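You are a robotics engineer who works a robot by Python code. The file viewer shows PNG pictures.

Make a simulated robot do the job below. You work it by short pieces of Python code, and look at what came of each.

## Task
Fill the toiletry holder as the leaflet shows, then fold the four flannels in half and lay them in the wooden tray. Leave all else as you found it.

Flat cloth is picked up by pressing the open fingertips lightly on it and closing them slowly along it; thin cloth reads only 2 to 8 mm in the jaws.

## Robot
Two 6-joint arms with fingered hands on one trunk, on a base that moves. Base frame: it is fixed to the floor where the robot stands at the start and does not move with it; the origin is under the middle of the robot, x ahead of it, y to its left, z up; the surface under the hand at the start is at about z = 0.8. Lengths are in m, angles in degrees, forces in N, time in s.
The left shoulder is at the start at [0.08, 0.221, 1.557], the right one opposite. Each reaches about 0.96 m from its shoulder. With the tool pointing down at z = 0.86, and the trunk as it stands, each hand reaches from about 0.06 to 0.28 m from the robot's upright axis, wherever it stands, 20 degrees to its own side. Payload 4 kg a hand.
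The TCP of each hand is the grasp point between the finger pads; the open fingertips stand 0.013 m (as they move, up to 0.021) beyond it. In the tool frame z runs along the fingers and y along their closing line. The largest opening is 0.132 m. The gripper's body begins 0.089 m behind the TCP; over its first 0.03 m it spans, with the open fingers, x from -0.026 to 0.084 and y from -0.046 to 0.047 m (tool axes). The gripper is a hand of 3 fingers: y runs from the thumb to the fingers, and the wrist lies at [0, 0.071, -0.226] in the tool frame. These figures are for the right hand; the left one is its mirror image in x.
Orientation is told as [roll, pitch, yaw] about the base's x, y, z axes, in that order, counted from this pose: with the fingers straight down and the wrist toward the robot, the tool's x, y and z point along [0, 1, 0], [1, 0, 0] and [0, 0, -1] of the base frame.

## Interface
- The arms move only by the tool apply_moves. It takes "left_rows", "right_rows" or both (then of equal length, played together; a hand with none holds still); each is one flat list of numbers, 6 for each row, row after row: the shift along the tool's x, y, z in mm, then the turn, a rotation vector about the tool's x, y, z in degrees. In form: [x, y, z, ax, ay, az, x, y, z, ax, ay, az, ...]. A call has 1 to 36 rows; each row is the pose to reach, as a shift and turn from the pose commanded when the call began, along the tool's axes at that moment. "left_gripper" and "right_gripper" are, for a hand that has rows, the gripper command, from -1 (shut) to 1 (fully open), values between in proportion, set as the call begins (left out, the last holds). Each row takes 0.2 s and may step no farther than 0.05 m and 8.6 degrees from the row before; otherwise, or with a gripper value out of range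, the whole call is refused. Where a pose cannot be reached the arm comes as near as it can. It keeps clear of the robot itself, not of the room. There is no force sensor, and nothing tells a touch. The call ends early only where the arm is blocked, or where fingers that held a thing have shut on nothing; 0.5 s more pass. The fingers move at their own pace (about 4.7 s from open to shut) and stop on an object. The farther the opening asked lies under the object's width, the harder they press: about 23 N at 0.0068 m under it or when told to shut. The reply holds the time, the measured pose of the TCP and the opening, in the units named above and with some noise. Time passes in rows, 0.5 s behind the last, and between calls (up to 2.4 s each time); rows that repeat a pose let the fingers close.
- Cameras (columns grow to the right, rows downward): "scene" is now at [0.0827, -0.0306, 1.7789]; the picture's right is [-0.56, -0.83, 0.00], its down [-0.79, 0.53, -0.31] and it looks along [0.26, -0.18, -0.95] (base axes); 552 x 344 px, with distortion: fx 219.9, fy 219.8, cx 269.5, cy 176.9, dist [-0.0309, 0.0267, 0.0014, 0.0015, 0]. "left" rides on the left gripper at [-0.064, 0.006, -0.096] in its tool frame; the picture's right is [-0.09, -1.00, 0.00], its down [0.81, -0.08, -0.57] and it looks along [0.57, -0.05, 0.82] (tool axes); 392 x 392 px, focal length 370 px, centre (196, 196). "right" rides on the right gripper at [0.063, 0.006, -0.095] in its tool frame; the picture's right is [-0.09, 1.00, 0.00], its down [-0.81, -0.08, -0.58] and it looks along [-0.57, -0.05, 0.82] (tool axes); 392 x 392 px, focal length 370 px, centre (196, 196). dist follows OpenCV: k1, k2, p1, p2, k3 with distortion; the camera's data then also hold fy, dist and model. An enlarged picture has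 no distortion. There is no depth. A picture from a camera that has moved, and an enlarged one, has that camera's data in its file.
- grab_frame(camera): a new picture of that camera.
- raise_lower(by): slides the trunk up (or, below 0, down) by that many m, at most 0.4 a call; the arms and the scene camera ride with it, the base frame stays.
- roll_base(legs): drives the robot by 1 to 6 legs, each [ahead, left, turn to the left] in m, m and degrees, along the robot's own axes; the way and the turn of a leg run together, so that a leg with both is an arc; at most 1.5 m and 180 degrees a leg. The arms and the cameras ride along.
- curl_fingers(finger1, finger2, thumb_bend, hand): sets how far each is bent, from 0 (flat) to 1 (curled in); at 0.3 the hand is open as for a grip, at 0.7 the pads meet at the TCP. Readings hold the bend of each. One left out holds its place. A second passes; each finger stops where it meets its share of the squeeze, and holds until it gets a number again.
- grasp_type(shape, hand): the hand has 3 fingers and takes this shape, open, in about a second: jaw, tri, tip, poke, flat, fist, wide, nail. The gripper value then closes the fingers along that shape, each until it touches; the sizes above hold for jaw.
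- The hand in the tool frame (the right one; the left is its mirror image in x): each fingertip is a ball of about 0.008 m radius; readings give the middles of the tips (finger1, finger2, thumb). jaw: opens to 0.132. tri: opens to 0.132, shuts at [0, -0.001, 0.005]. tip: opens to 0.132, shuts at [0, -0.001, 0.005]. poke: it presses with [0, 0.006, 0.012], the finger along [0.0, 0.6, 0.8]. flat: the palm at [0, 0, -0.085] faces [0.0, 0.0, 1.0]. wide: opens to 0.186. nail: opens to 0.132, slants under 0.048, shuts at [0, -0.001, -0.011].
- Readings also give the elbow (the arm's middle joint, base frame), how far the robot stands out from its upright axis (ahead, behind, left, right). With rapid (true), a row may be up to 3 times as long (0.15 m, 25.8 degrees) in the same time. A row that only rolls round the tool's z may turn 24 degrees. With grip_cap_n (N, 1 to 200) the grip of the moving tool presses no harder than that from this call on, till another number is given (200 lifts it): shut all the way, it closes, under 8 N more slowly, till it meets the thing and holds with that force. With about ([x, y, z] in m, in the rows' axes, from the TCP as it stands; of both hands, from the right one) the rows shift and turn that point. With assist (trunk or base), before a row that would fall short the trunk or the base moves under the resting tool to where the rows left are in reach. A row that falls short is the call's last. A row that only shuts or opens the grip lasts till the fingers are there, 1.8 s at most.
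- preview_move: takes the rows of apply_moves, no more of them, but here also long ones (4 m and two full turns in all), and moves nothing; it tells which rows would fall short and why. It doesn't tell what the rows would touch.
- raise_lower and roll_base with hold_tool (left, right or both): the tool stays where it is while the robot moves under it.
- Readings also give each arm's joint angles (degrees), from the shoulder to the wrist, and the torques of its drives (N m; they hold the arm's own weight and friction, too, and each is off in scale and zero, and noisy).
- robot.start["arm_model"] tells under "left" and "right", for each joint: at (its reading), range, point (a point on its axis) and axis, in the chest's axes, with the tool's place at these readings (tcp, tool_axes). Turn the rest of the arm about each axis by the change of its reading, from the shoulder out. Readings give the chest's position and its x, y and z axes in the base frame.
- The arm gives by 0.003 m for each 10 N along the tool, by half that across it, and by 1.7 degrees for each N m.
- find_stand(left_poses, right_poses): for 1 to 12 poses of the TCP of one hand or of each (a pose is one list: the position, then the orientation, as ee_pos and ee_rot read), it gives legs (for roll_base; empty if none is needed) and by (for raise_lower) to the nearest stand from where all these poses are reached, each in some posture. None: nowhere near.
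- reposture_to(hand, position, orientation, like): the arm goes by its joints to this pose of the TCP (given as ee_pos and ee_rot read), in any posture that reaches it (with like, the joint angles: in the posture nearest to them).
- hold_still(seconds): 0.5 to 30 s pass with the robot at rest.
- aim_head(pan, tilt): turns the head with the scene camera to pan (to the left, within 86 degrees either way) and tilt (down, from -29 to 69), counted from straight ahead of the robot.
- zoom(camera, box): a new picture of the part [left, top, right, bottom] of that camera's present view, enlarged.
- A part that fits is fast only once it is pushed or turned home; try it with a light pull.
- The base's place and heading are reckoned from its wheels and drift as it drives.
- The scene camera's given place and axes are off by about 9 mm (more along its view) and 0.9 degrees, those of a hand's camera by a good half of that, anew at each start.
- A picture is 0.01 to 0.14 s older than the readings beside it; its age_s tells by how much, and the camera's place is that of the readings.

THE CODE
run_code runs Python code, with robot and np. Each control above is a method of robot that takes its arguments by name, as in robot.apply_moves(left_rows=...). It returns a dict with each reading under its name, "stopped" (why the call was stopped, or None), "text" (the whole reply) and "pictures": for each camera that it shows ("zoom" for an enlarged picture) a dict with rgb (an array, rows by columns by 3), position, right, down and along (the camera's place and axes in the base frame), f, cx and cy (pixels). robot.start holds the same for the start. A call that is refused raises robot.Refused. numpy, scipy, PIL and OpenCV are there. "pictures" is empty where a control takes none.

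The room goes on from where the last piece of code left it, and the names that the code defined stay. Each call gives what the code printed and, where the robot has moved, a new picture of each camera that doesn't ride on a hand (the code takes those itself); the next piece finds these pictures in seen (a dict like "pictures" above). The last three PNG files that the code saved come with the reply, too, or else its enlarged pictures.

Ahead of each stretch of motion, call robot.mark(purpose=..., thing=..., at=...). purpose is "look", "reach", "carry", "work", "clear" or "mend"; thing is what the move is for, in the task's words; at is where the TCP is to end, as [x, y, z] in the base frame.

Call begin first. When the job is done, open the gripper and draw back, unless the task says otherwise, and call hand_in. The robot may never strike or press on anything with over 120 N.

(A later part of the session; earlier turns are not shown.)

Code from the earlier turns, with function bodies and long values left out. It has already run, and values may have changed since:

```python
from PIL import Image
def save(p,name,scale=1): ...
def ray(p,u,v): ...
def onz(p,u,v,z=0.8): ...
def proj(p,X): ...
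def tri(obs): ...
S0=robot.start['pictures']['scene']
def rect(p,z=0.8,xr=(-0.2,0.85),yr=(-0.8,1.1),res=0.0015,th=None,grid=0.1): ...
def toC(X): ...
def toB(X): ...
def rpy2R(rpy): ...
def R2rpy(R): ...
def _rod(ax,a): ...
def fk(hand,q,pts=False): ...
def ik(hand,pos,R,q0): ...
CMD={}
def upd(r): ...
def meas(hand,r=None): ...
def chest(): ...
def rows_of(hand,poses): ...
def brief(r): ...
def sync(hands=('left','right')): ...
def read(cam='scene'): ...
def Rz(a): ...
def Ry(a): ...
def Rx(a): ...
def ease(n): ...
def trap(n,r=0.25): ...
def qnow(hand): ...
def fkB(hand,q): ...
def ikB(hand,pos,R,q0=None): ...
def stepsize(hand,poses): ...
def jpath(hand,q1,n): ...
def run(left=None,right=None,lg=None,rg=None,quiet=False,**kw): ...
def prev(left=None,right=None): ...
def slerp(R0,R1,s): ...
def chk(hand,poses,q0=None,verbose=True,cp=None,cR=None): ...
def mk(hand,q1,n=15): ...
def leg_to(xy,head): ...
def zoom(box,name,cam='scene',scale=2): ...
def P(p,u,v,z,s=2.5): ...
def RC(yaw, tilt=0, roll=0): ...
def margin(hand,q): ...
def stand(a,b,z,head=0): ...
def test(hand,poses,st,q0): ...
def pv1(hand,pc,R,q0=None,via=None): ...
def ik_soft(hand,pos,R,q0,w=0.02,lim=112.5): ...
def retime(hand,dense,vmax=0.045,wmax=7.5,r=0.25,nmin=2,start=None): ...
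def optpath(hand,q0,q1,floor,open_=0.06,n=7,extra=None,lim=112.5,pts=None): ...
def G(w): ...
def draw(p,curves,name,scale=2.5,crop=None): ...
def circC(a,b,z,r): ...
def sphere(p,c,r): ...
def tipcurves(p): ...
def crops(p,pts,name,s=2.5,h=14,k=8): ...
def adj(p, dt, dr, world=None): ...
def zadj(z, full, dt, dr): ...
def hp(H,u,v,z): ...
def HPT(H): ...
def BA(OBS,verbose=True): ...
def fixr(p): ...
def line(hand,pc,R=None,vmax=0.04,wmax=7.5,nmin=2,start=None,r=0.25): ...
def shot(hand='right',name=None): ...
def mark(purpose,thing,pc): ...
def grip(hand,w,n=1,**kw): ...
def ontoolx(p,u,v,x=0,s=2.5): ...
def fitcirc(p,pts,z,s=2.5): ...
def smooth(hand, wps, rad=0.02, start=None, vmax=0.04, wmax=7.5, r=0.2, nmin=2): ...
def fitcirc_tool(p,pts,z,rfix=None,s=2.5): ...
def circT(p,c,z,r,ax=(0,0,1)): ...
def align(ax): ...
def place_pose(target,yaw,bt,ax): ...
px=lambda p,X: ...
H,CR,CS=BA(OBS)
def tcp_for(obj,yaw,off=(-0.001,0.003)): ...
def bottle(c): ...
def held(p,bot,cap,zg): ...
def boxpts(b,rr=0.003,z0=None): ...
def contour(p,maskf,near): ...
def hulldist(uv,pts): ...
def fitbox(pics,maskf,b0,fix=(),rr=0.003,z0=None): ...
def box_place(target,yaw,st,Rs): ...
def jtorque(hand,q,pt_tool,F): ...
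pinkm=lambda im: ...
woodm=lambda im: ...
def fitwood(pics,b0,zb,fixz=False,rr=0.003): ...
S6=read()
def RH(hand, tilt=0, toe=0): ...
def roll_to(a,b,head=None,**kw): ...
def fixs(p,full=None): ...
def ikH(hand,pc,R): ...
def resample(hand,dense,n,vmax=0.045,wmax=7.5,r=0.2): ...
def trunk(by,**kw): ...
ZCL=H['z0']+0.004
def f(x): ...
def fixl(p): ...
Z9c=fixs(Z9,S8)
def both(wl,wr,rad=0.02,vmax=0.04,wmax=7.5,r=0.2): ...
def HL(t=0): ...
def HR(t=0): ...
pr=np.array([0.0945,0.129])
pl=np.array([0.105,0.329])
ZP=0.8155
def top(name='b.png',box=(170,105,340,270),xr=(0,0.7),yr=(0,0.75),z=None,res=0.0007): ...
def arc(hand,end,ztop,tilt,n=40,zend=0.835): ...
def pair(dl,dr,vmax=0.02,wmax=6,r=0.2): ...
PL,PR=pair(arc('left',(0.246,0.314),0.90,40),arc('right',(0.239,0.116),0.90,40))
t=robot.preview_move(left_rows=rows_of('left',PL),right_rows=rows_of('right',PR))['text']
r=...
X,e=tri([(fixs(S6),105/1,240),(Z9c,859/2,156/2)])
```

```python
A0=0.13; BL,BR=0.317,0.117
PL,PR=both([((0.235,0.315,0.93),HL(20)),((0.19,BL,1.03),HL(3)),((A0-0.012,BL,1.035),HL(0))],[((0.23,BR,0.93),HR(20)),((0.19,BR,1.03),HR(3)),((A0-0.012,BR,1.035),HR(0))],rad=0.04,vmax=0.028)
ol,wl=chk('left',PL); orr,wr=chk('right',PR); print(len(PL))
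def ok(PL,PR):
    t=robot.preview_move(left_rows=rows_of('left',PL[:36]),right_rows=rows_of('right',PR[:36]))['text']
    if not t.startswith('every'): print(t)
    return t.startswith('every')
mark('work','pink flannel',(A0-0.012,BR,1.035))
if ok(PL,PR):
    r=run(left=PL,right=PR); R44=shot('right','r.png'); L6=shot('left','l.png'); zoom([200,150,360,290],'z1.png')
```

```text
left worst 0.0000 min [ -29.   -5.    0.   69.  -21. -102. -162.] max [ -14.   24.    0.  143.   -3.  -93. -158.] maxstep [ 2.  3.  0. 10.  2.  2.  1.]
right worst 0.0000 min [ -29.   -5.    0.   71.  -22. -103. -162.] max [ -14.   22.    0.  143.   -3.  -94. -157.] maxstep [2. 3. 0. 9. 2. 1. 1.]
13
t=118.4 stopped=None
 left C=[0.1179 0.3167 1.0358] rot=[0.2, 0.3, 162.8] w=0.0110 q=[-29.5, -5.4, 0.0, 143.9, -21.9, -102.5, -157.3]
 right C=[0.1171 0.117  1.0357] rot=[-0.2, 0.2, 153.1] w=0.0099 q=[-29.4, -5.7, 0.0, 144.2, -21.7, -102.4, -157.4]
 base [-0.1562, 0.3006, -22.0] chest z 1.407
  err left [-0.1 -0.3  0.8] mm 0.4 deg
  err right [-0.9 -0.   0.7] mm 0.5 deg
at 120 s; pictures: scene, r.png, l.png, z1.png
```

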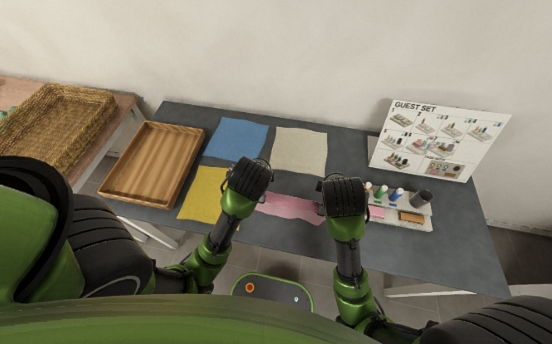

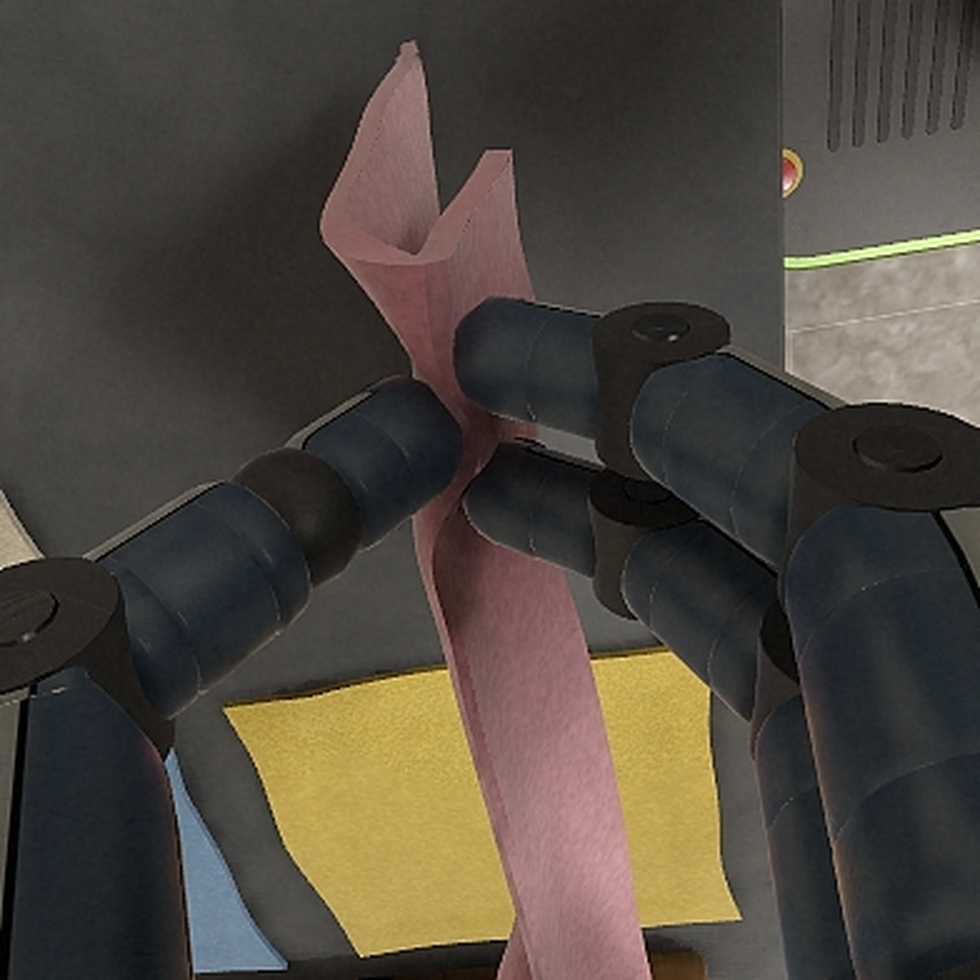

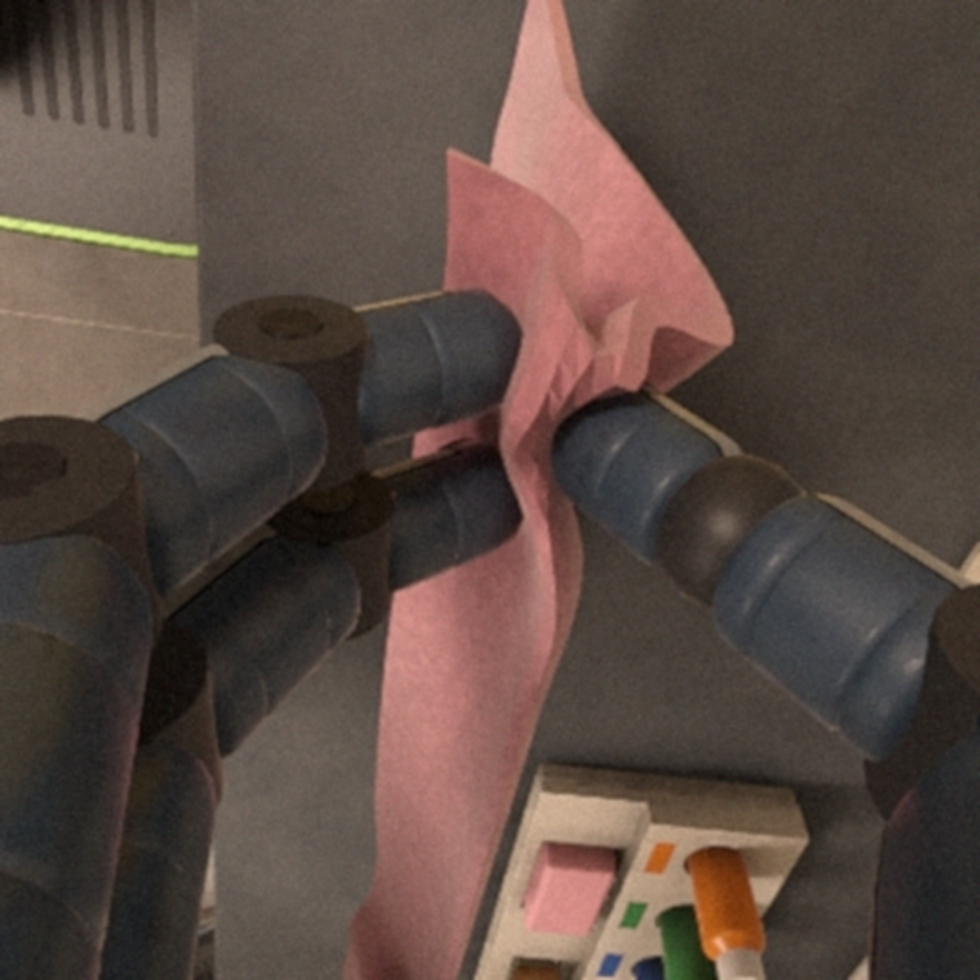

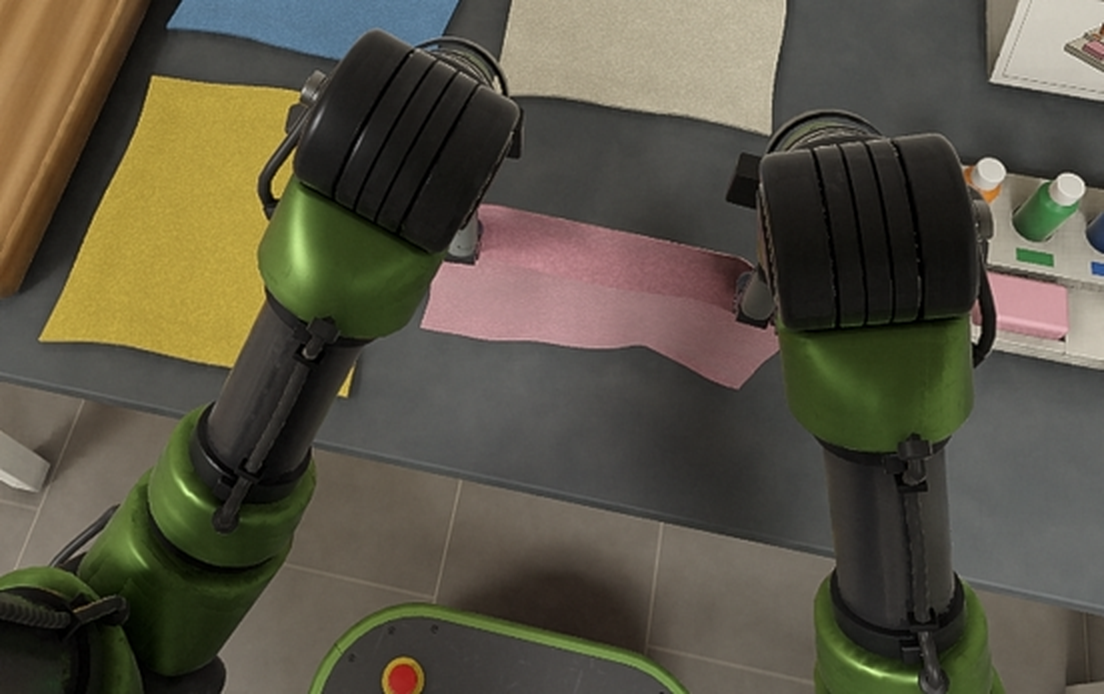

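```python
def zs(box,name=None,scale=2):
    s=read(); zz=robot.zoom(camera='scene',box=[float(v) for v in box])['pictures']['zoom']
    if name: save(zz,name,scale)
    return fixs(zz,s)
Z13=zs([200,150,360,290])
def tr2(a,b):
    X,e=tri([(a[0],(a[1]+.5)/a[3]-.5,(a[2]+.5)/a[3]-.5),(b[0],(b[1]+.5)/b[3]-.5,(b[2]+.5)/b[3]-.5)]); return toC(X),np.round(e[0],4)
print(tr2((fixr(R44),408,42,2.5),(Z13,737,388,2)),tr2((fixl(L6),545,-12,2.5),(Z13,421,328,2)))
```

```text
(array([0.1412, 0.0979, 0.7909]), np.float64(0.0089)) (array([0.127 , 0.3489, 0.8103]), np.float64(0.0056))
at 121 s; pictures: 248_zoom.png
```

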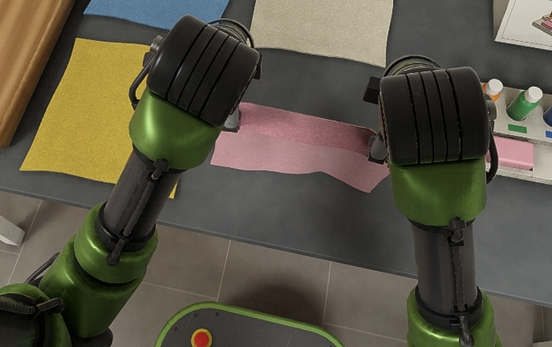

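```python
R44=shot('right','r.png'); L6=shot('left','l.png'); Z13=zs([240,170,330,240],'z1.png')
```

```text
at 121 s; pictures: r.png, l.png, z1.png
```

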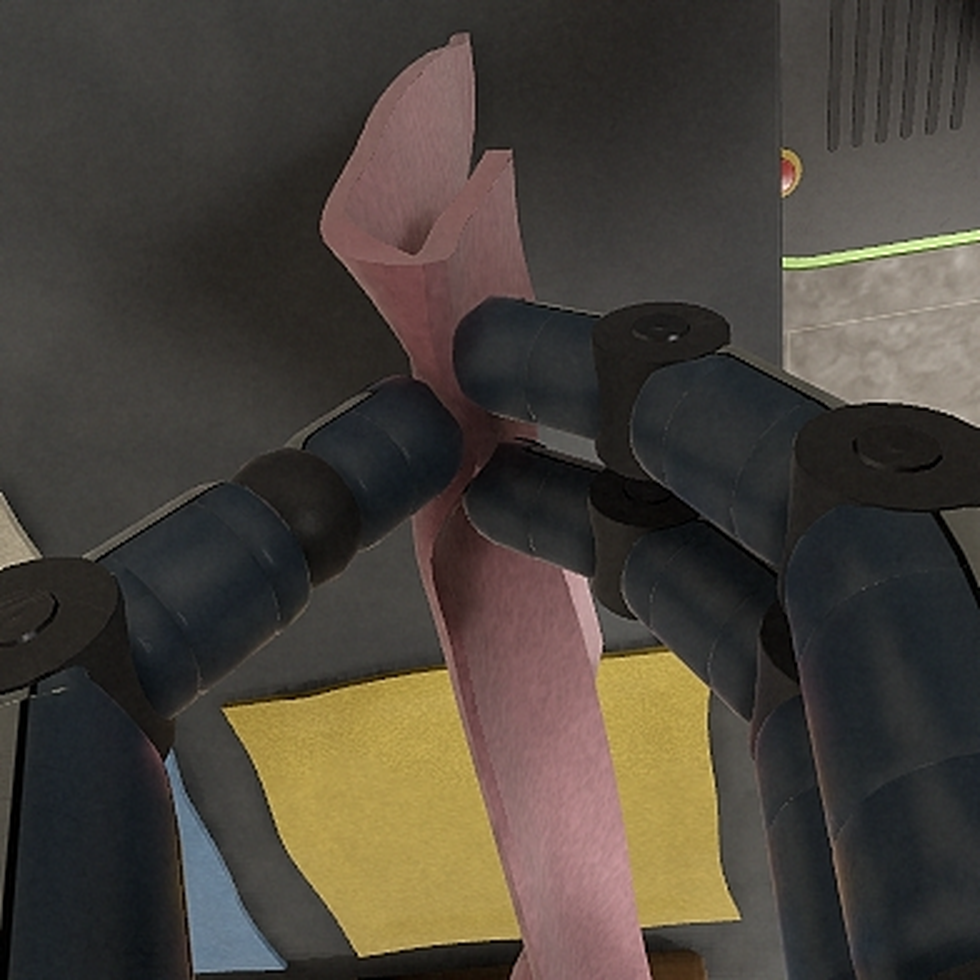

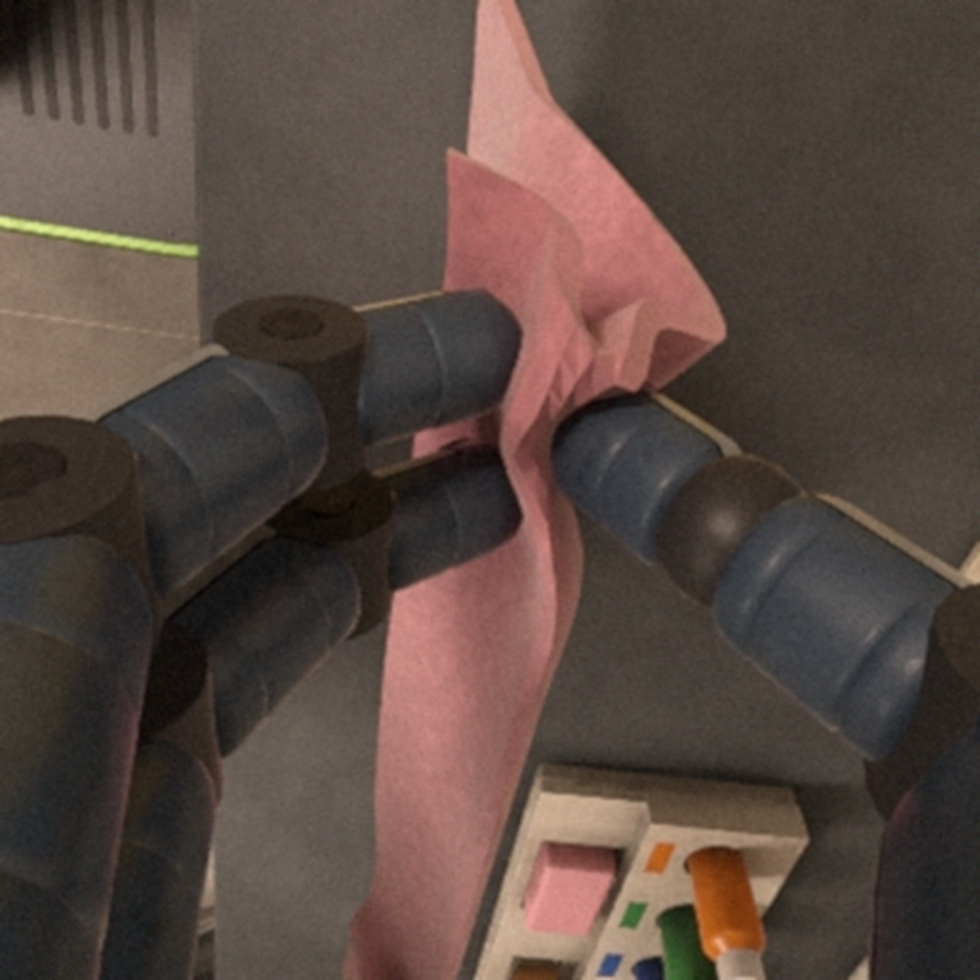

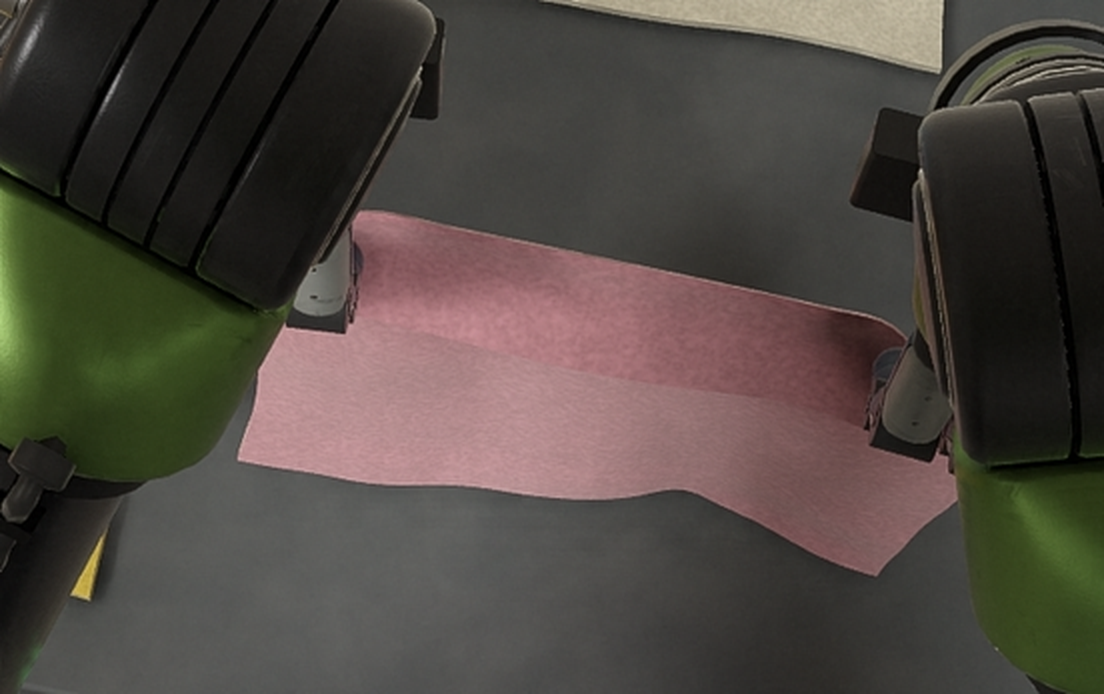

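```python
print(tr2((fixr(R44),466,35,2.5),(Z13,878,576,2)),tr2((fixl(L6),490,-14,2.5),(Z13,238,461,2)),tr2((fixr(R44),601,668,2.5),(Z13,238,461,2)))
print([P(Z13,u,v,0.825,2) for u,v in [(238,461),(460,486),(600,499),(680,489),(878,576)]])
```

```text
(array([0.1245, 0.098 , 0.8273]), np.float64(0.0014)) (array([0.1124, 0.347 , 0.8426]), np.float64(0.001)) (array([0.1091, 0.3463, 0.8613]), np.float64(0.0036))
[array([0.1175, 0.3503, 0.825 ]), array([0.1258, 0.262 , 0.825 ]), array([0.1322, 0.2071, 0.825 ]), array([0.1428, 0.1768, 0.825 ]), array([0.1242, 0.0968, 0.825 ])]
at 121 s; pictures: none, as the robot has not moved
```

```python
PL,PR=both([((0.124,BL,1.0),HL(0)),((0.14,BL,0.988),HL(0)),((0.257,BL,0.88),HL(0))],[((0.124,BR,1.01),HR(0)),((0.14,BR,0.997),HR(0)),((0.257,BR,0.888),HR(0))],rad=0.008,vmax=0.02)
mark('work','pink flannel',(0.257,BR,0.888))
if ok(PL,PR):
    r=run(left=PL,right=PR); R45=shot('right','r.png'); L7=shot('left','l.png'); Z14=top(box=(230,150,345,260),xr=(0,0.45),yr=(0,0.45),res=0.0005)
```

```text
t=123.9 stopped=None
 left C=[0.2562 0.3167 0.8812] rot=[0.1, 0.2, 162.8] w=0.0110 q=[-19.4, 1.5, 0.0, 107.2, -16.2, -71.7, -155.7]
 right C=[0.256  0.1181 0.8896] rot=[-0.2, 0.2, 153.1] w=0.0099 q=[-19.2, 1.6, 0.0, 108.5, -15.8, -73.0, -156.4]
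 base [-0.1562, 0.3006, -22.0] chest z 1.407
  err left [-0.8 -0.3  1.2] mm 0.2 deg
  err right [-1.   1.1  1.6] mm 0.5 deg
at 124 s; pictures: scene, r.png, l.png, b.png
```

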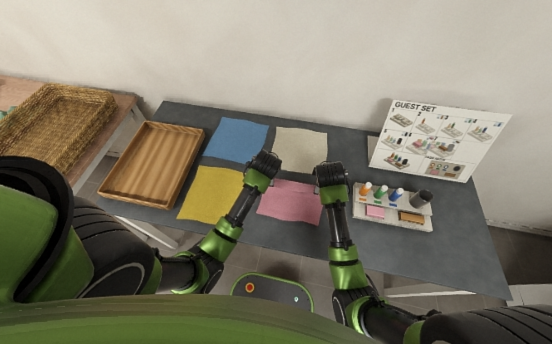

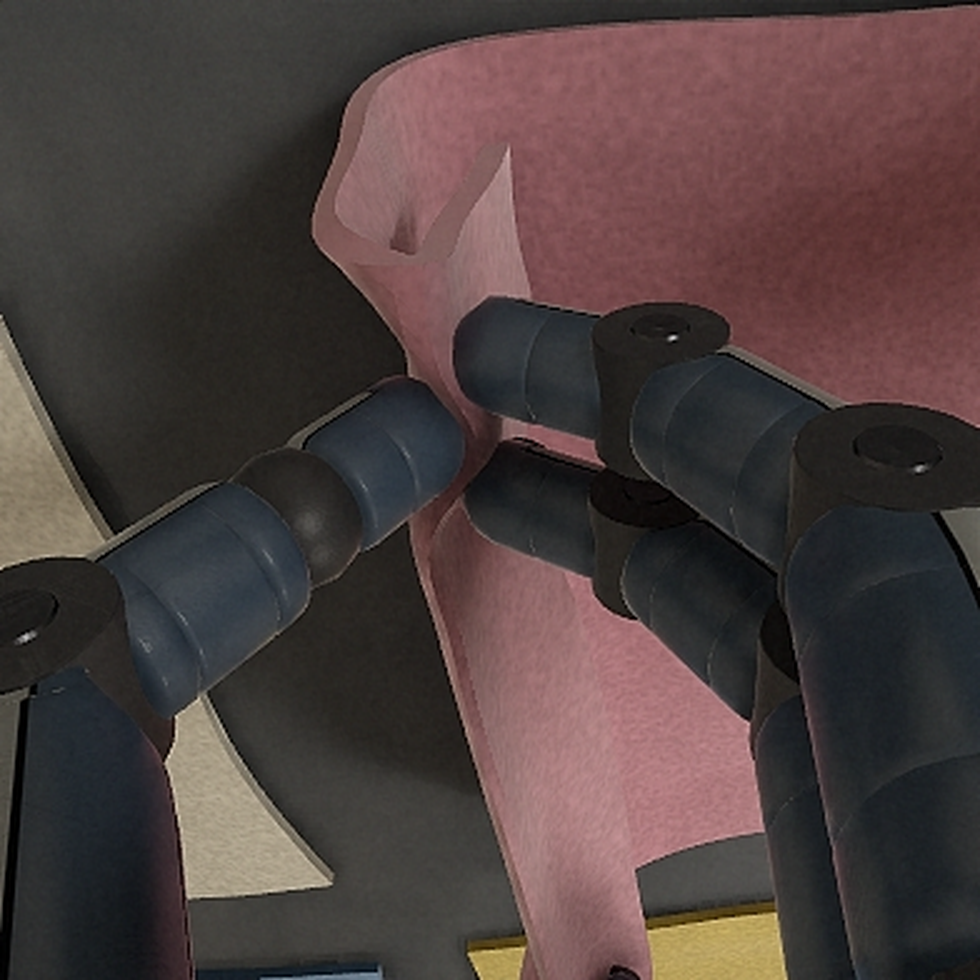

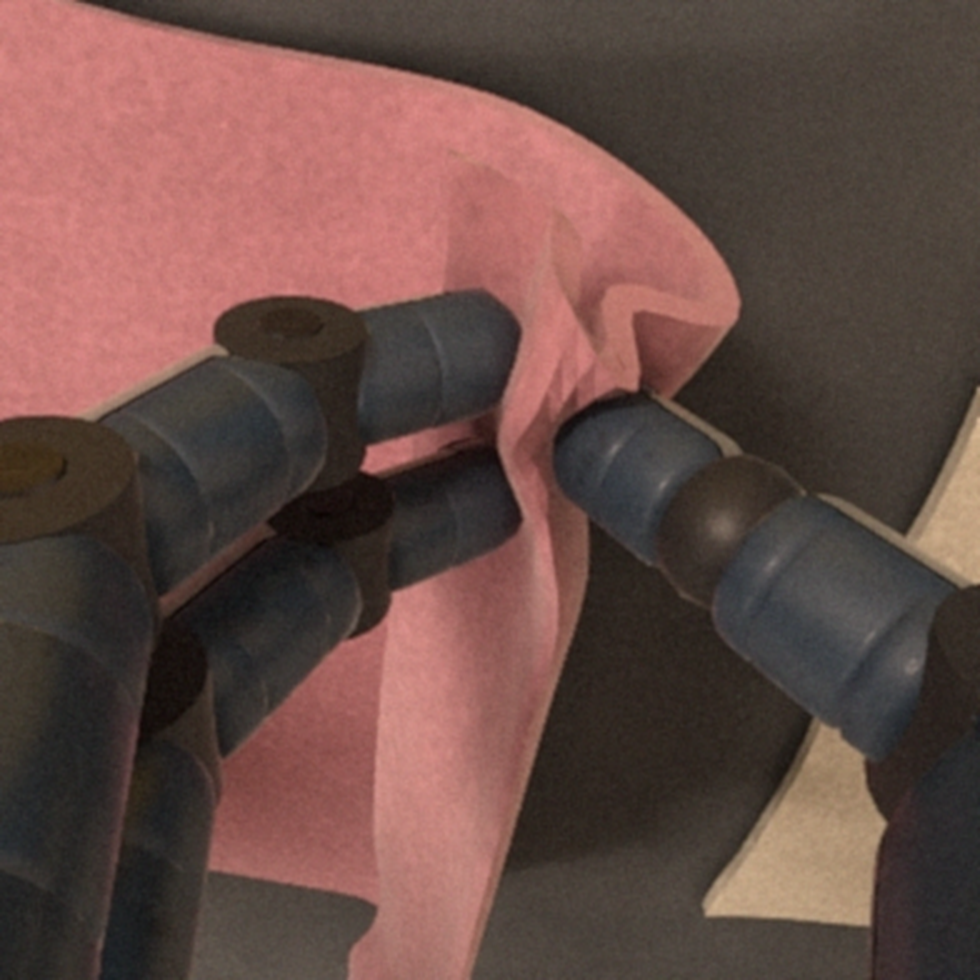

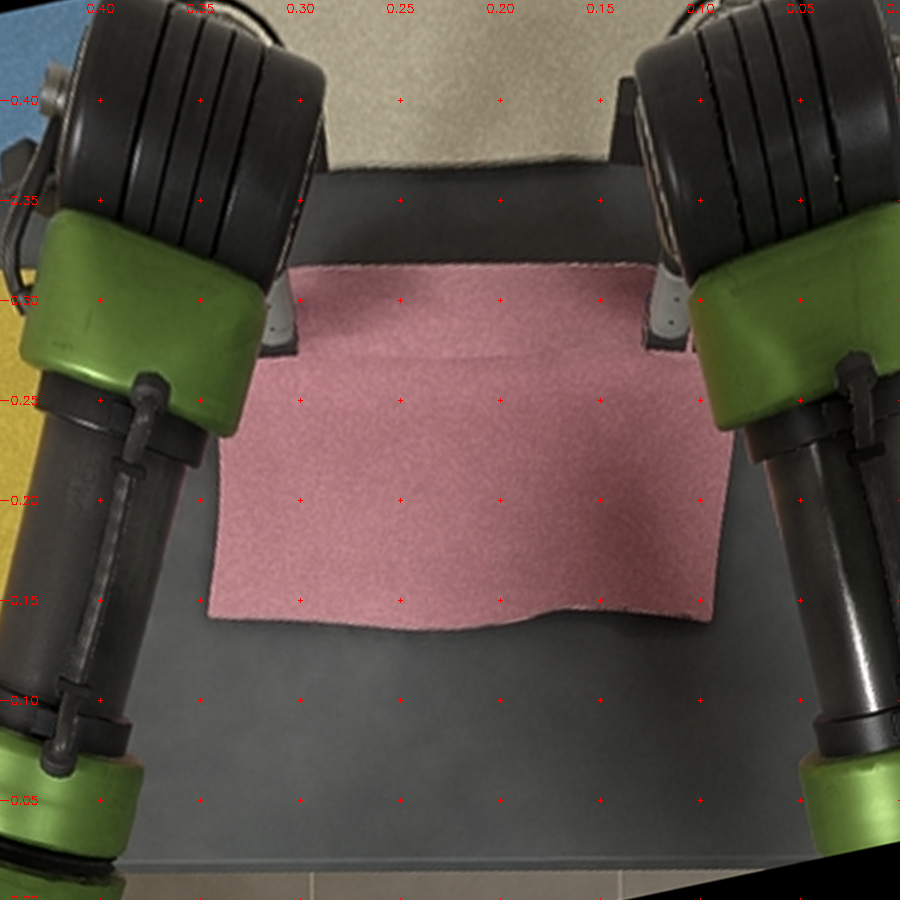

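```python
R45c=fixr(R45); L7c=fixl(L7)
for x in (0.026,0.03): print([ontoolx(R45c,u,v,x) for u,v in [(510,147),(460,210),(430,255),(390,262),(335,245),(322,205),(350,130),(400,70)]])
print([ontoolx(L7c,u,v,-0.03) for u,v in [(450,150),(555,215),(600,330),(735,305)]])
print([ontoolx(R45c,u,v,-0.1) for u,v in [(612,735),(640,870),(462,700),(500,850)]])
```

```text
[array([0.026 , 0.0034, 0.0452]), array([ 0.026 , -0.0037,  0.0159]), array([ 0.026 , -0.0068, -0.0001]), array([ 0.026 , -0.0116, -0.0013]), array([ 0.026 , -0.0195,  0.0064]), array([ 0.026 , -0.024 ,  0.0237]), array([ 0.026 , -0.0257,  0.0667]), array([ 0.026 , -0.0211,  0.1187])]
[array([0.03  , 0.0036, 0.0299]), array([ 0.03  , -0.0028,  0.0035]), array([ 0.03  , -0.0056, -0.0109]), array([ 0.03  , -0.0099, -0.012 ]), array([ 0.03  , -0.0171, -0.005 ]), array([ 0.03  , -0.0211,  0.0105]), array([ 0.03  , -0.0226,  0.0493]), array([ 0.03  , -0.0185,  0.0961])]
[array([-0.03  ,  0.008 ,  0.0235]), array([-0.03  , -0.0046,  0.0008]), array([-0.03  , -0.0067, -0.0286]), array([-0.03  , -0.0203, -0.0208])]
[array([-0.1   ,  0.0161,  0.0299]), array([-0.1   ,  0.0183, -0.0036]), array([-0.1   , -0.0183,  0.0429]), array([-0.1   , -0.0092,  0.0023])]
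at 124 s; pictures: none, as the robot has not moved
```

```python
def foldback(a0l,a0r,bl,br,zs_):
    def W(a0,b,Hf): return [((a0+0.093,b,zs_+0.074),Hf(12)),((a0+0.058,b,zs_+0.05),Hf(25)),((a0+0.049,b,zs_+0.033),Hf(25)),((a0+0.054,b,zs_+0.0125),Hf(1))]
    return both(W(a0l,bl,HL),W(a0r,br,HR),rad=0.012,vmax=0.016,wmax=6)
PL,PR=foldback(0.141,0.141,0.318,0.119,H['z0']+0.008); print(len(PL))
mark('work','pink flannel',(0.195,0.119,0.8217))
if ok(PL,PR):
    r=run(left=PL,right=PR); R46=shot('right','r.png'); L8=shot('left','l.png'); Z15=top(box=(230,150,345,260),xr=(0,0.45),yr=(0,0.45),res=0.0005)
```

```text
12
t=126.7 stopped=None
 left C=[0.1946 0.3177 0.8222] rot=[-0.1, -1.2, 162.5] w=0.0112 q=[-22.4, -7.4, 0.0, 106.9, -18.3, -65.1, -150.5]
 right C=[0.1954 0.1207 0.8249] rot=[-0.4, -0.7, 153.0] w=0.0101 q=[-22.7, -7.6, 0.0, 107.4, -18.6, -64.9, -149.7]
 base [-0.1562, 0.3006, -22.0] chest z 1.407
  err left [-0.4 -0.3  0.5] mm 0.3 deg
  err right [0.4 1.7 3.2] mm 0.6 deg
at 127 s; pictures: scene, r.png, l.png, b.png
```

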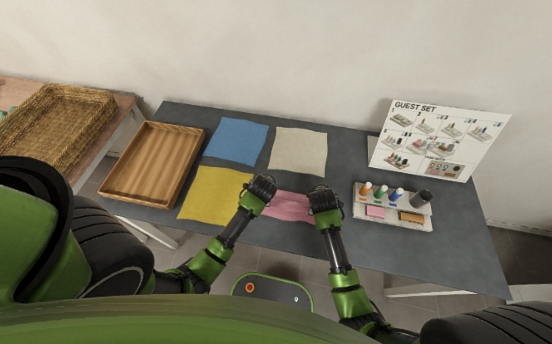

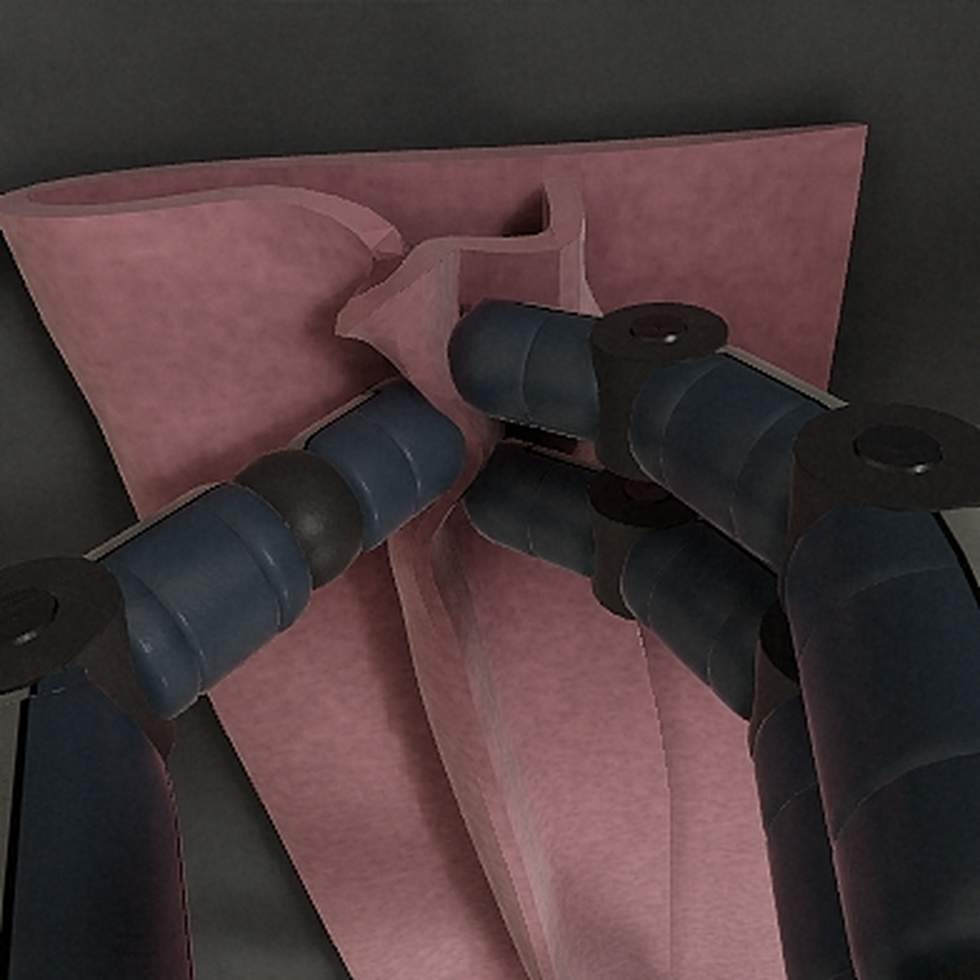

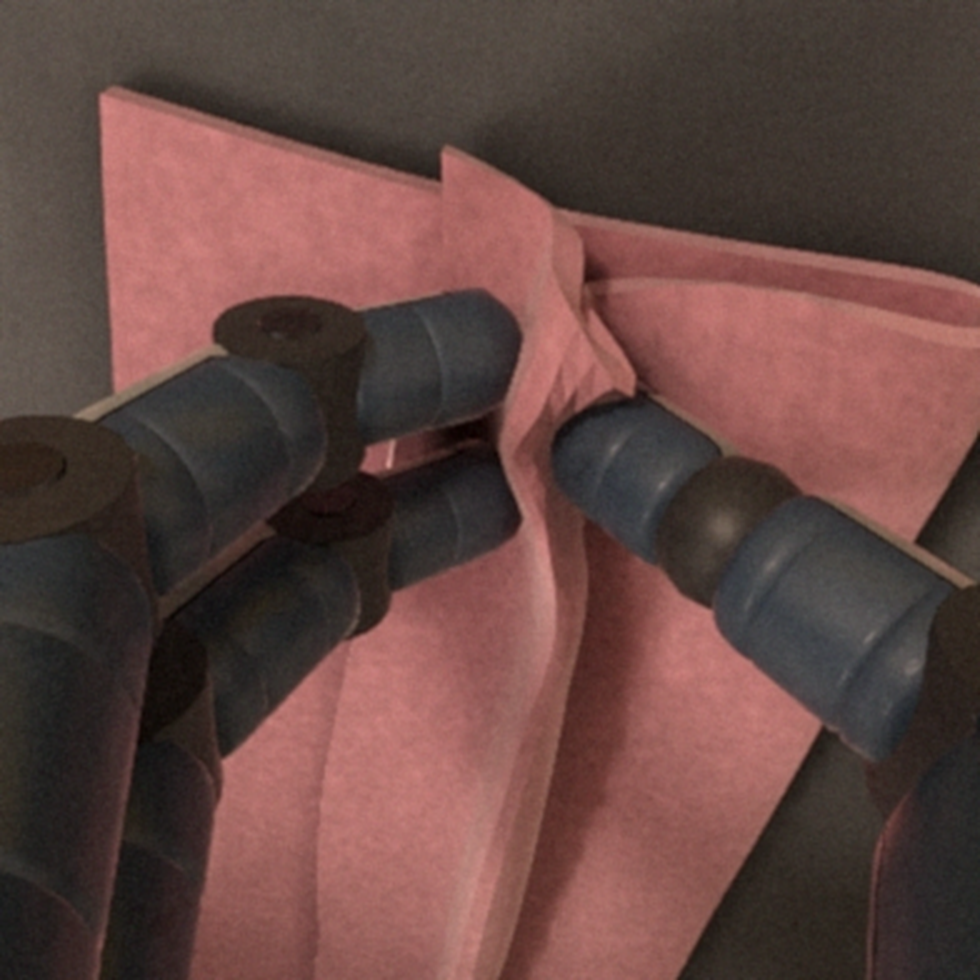

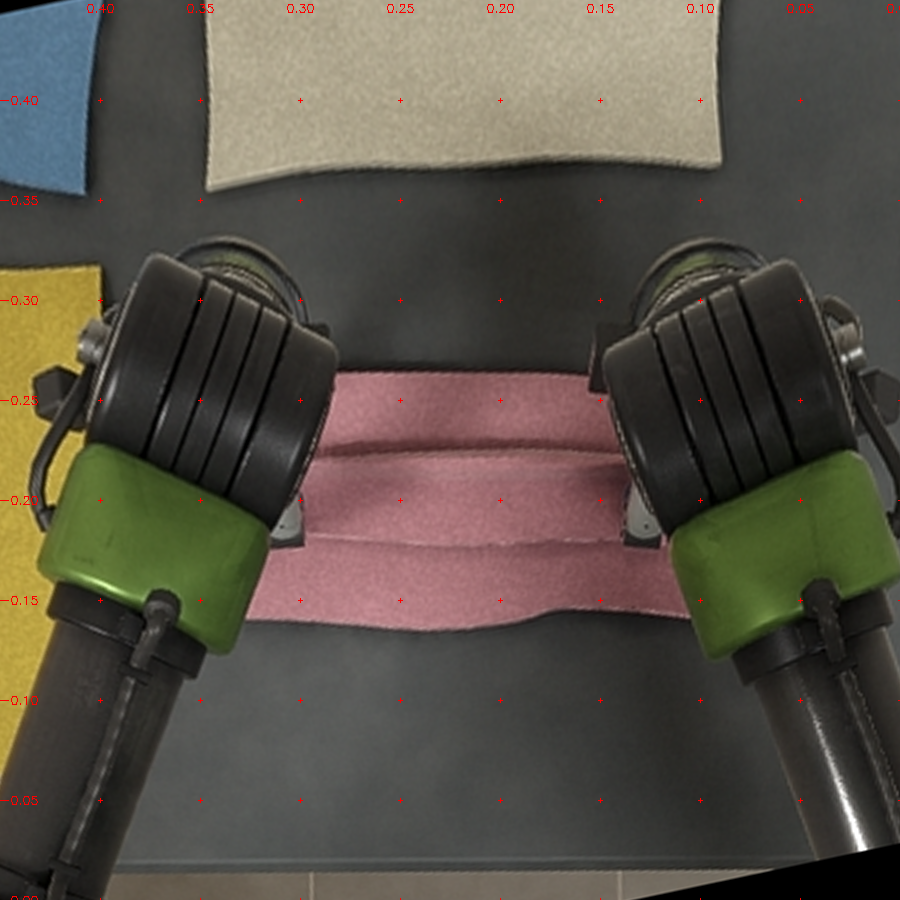

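```python
def spread(z,back=0.013,w=0.040,n=6,zr=None):
    P_={}
    for h,Hf,zz in (('left',HL,z),('right',HR,z if zr is None else zr)):
        c=toC(CMD[h][0]); P_[h]=[(toB((c[0]-back*(i+1)/n,c[1],zz)),Hf(1)) for i in range(n)]
    return run(left=P_['left'],right=P_['right'],lg=G(w),rg=G(w))
r=spread(0.8205,zr=0.8215); print(r['left_fingertips'],r['right_fingertips'])
R47=shot('right','r.png'); L9=shot('left','l.png'); Z16=top(box=(230,150,345,260),xr=(0,0.45),yr=(0,0.45),res=0.0005)
```

```text
t=128.4 stopped=None
 left C=[0.1819 0.3184 0.8205] rot=[-0.1, -1.1, 162.5] w=0.0243 q=[-23.1, -9.4, 0.0, 108.6, -18.9, -64.8, -149.5]
 right C=[0.1826 0.12   0.8218] rot=[-0.3, -0.9, 153.0] w=0.0321 q=[-23.6, -9.4, 0.0, 108.7, -19.3, -64.9, -148.6]
 base [-0.1562, 0.3006, -22.0] chest z 1.407
  err left [-0.1  0.4  0. ] mm 0.2 deg
  err right [0.6 1.  0.3] mm 0.5 deg
[[-0.0125, 0.0147, 0.0037], [0.0122, 0.0173, 0.0026], [0.0, -0.0134, 0.0014]] [[0.0119, 0.0225, 0.005], [-0.012, 0.0229, 0.0046], [-0.0006, -0.0231, 0.0028]]
at 129 s; pictures: scene, r.png, l.png, b.png
```

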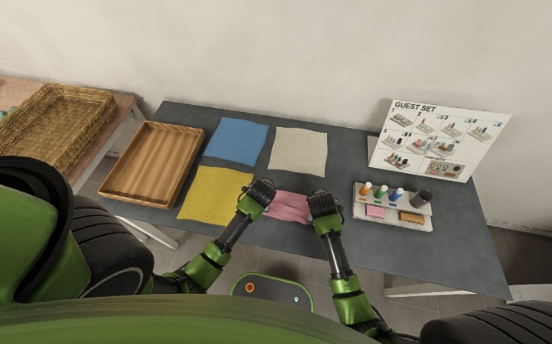

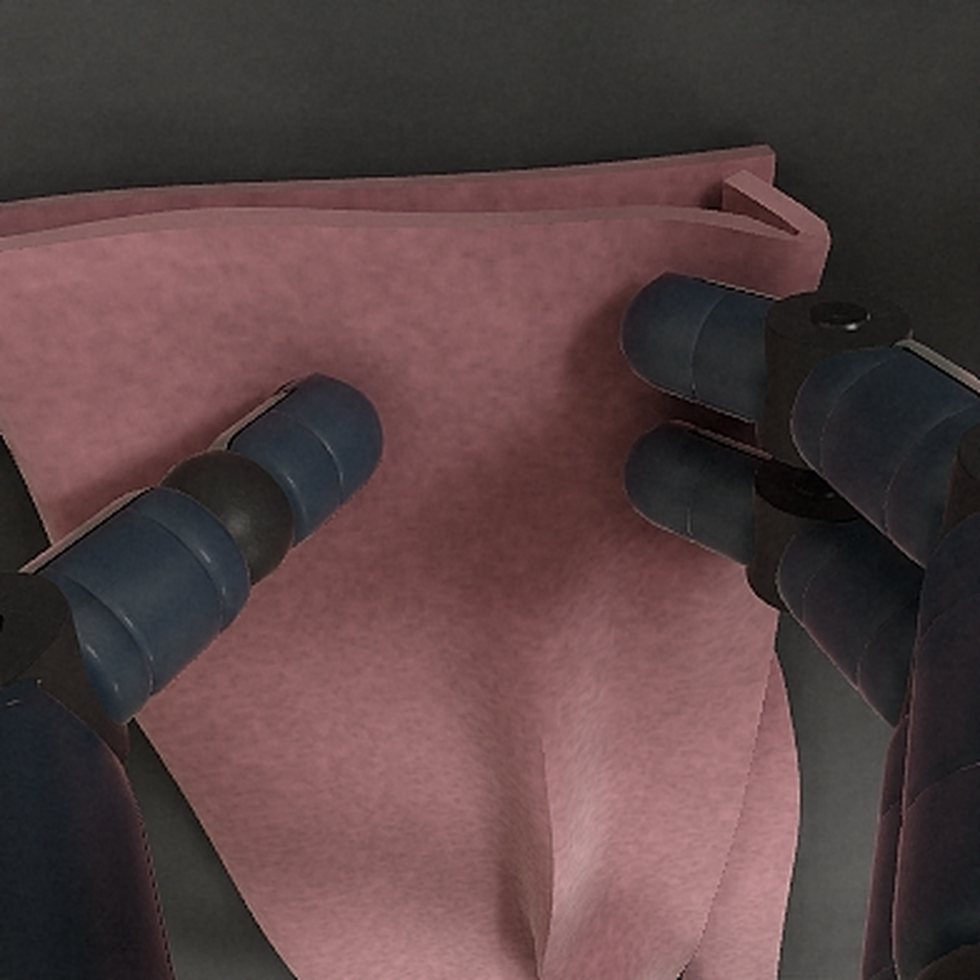

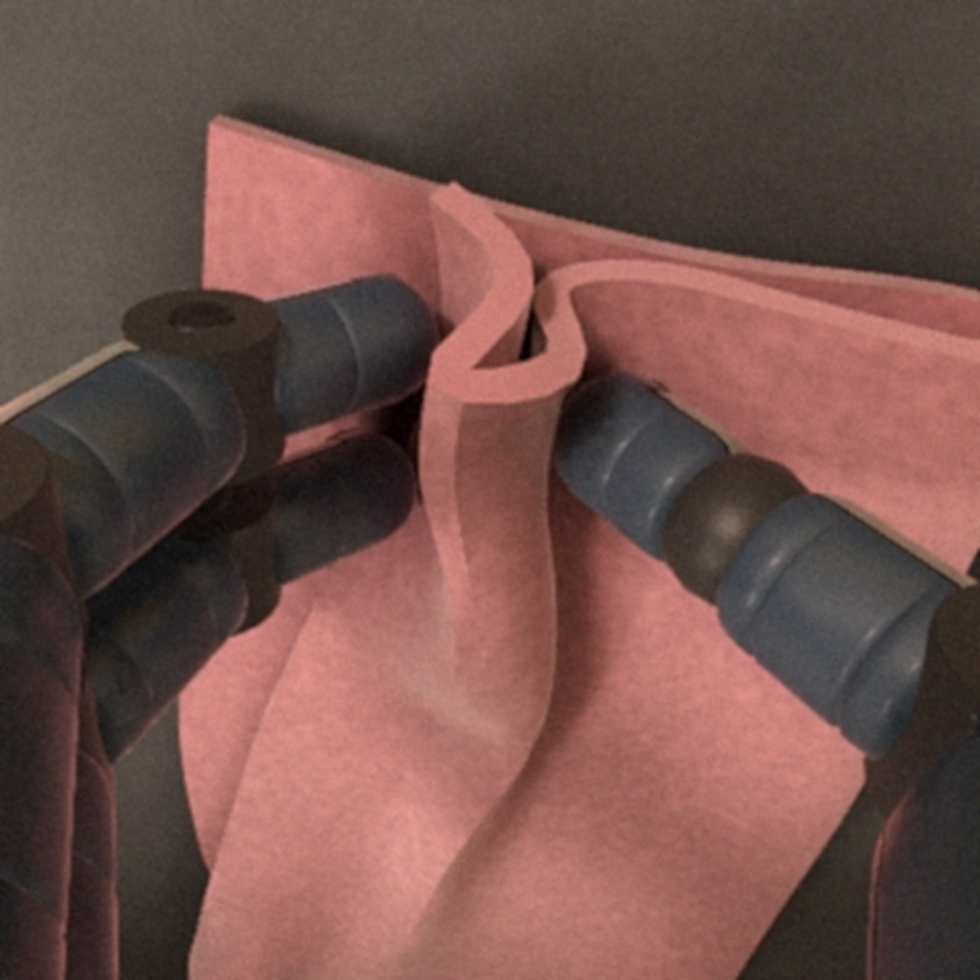

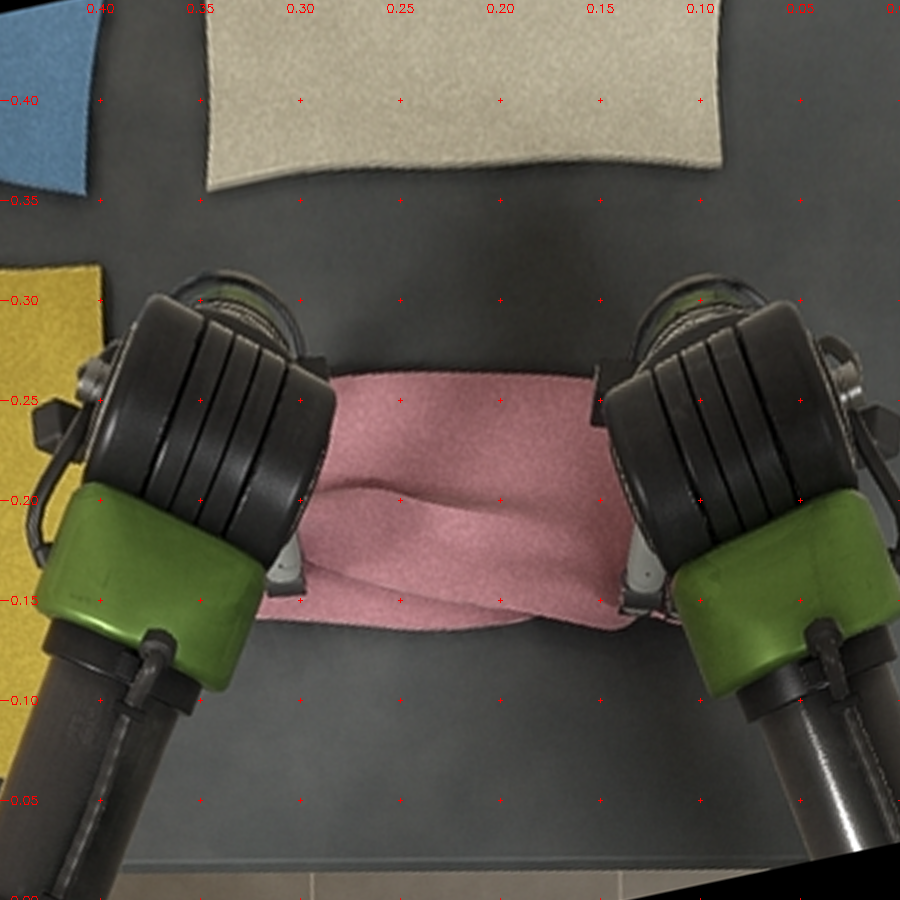

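```python
R47=shot('right','r.png'); L9=shot('left','l.png'); Z16=top(box=(230,150,345,260),xr=(0,0.45),yr=(0,0.45),res=0.0005)
```

```text
at 129 s; pictures: r.png, l.png, b.png
```

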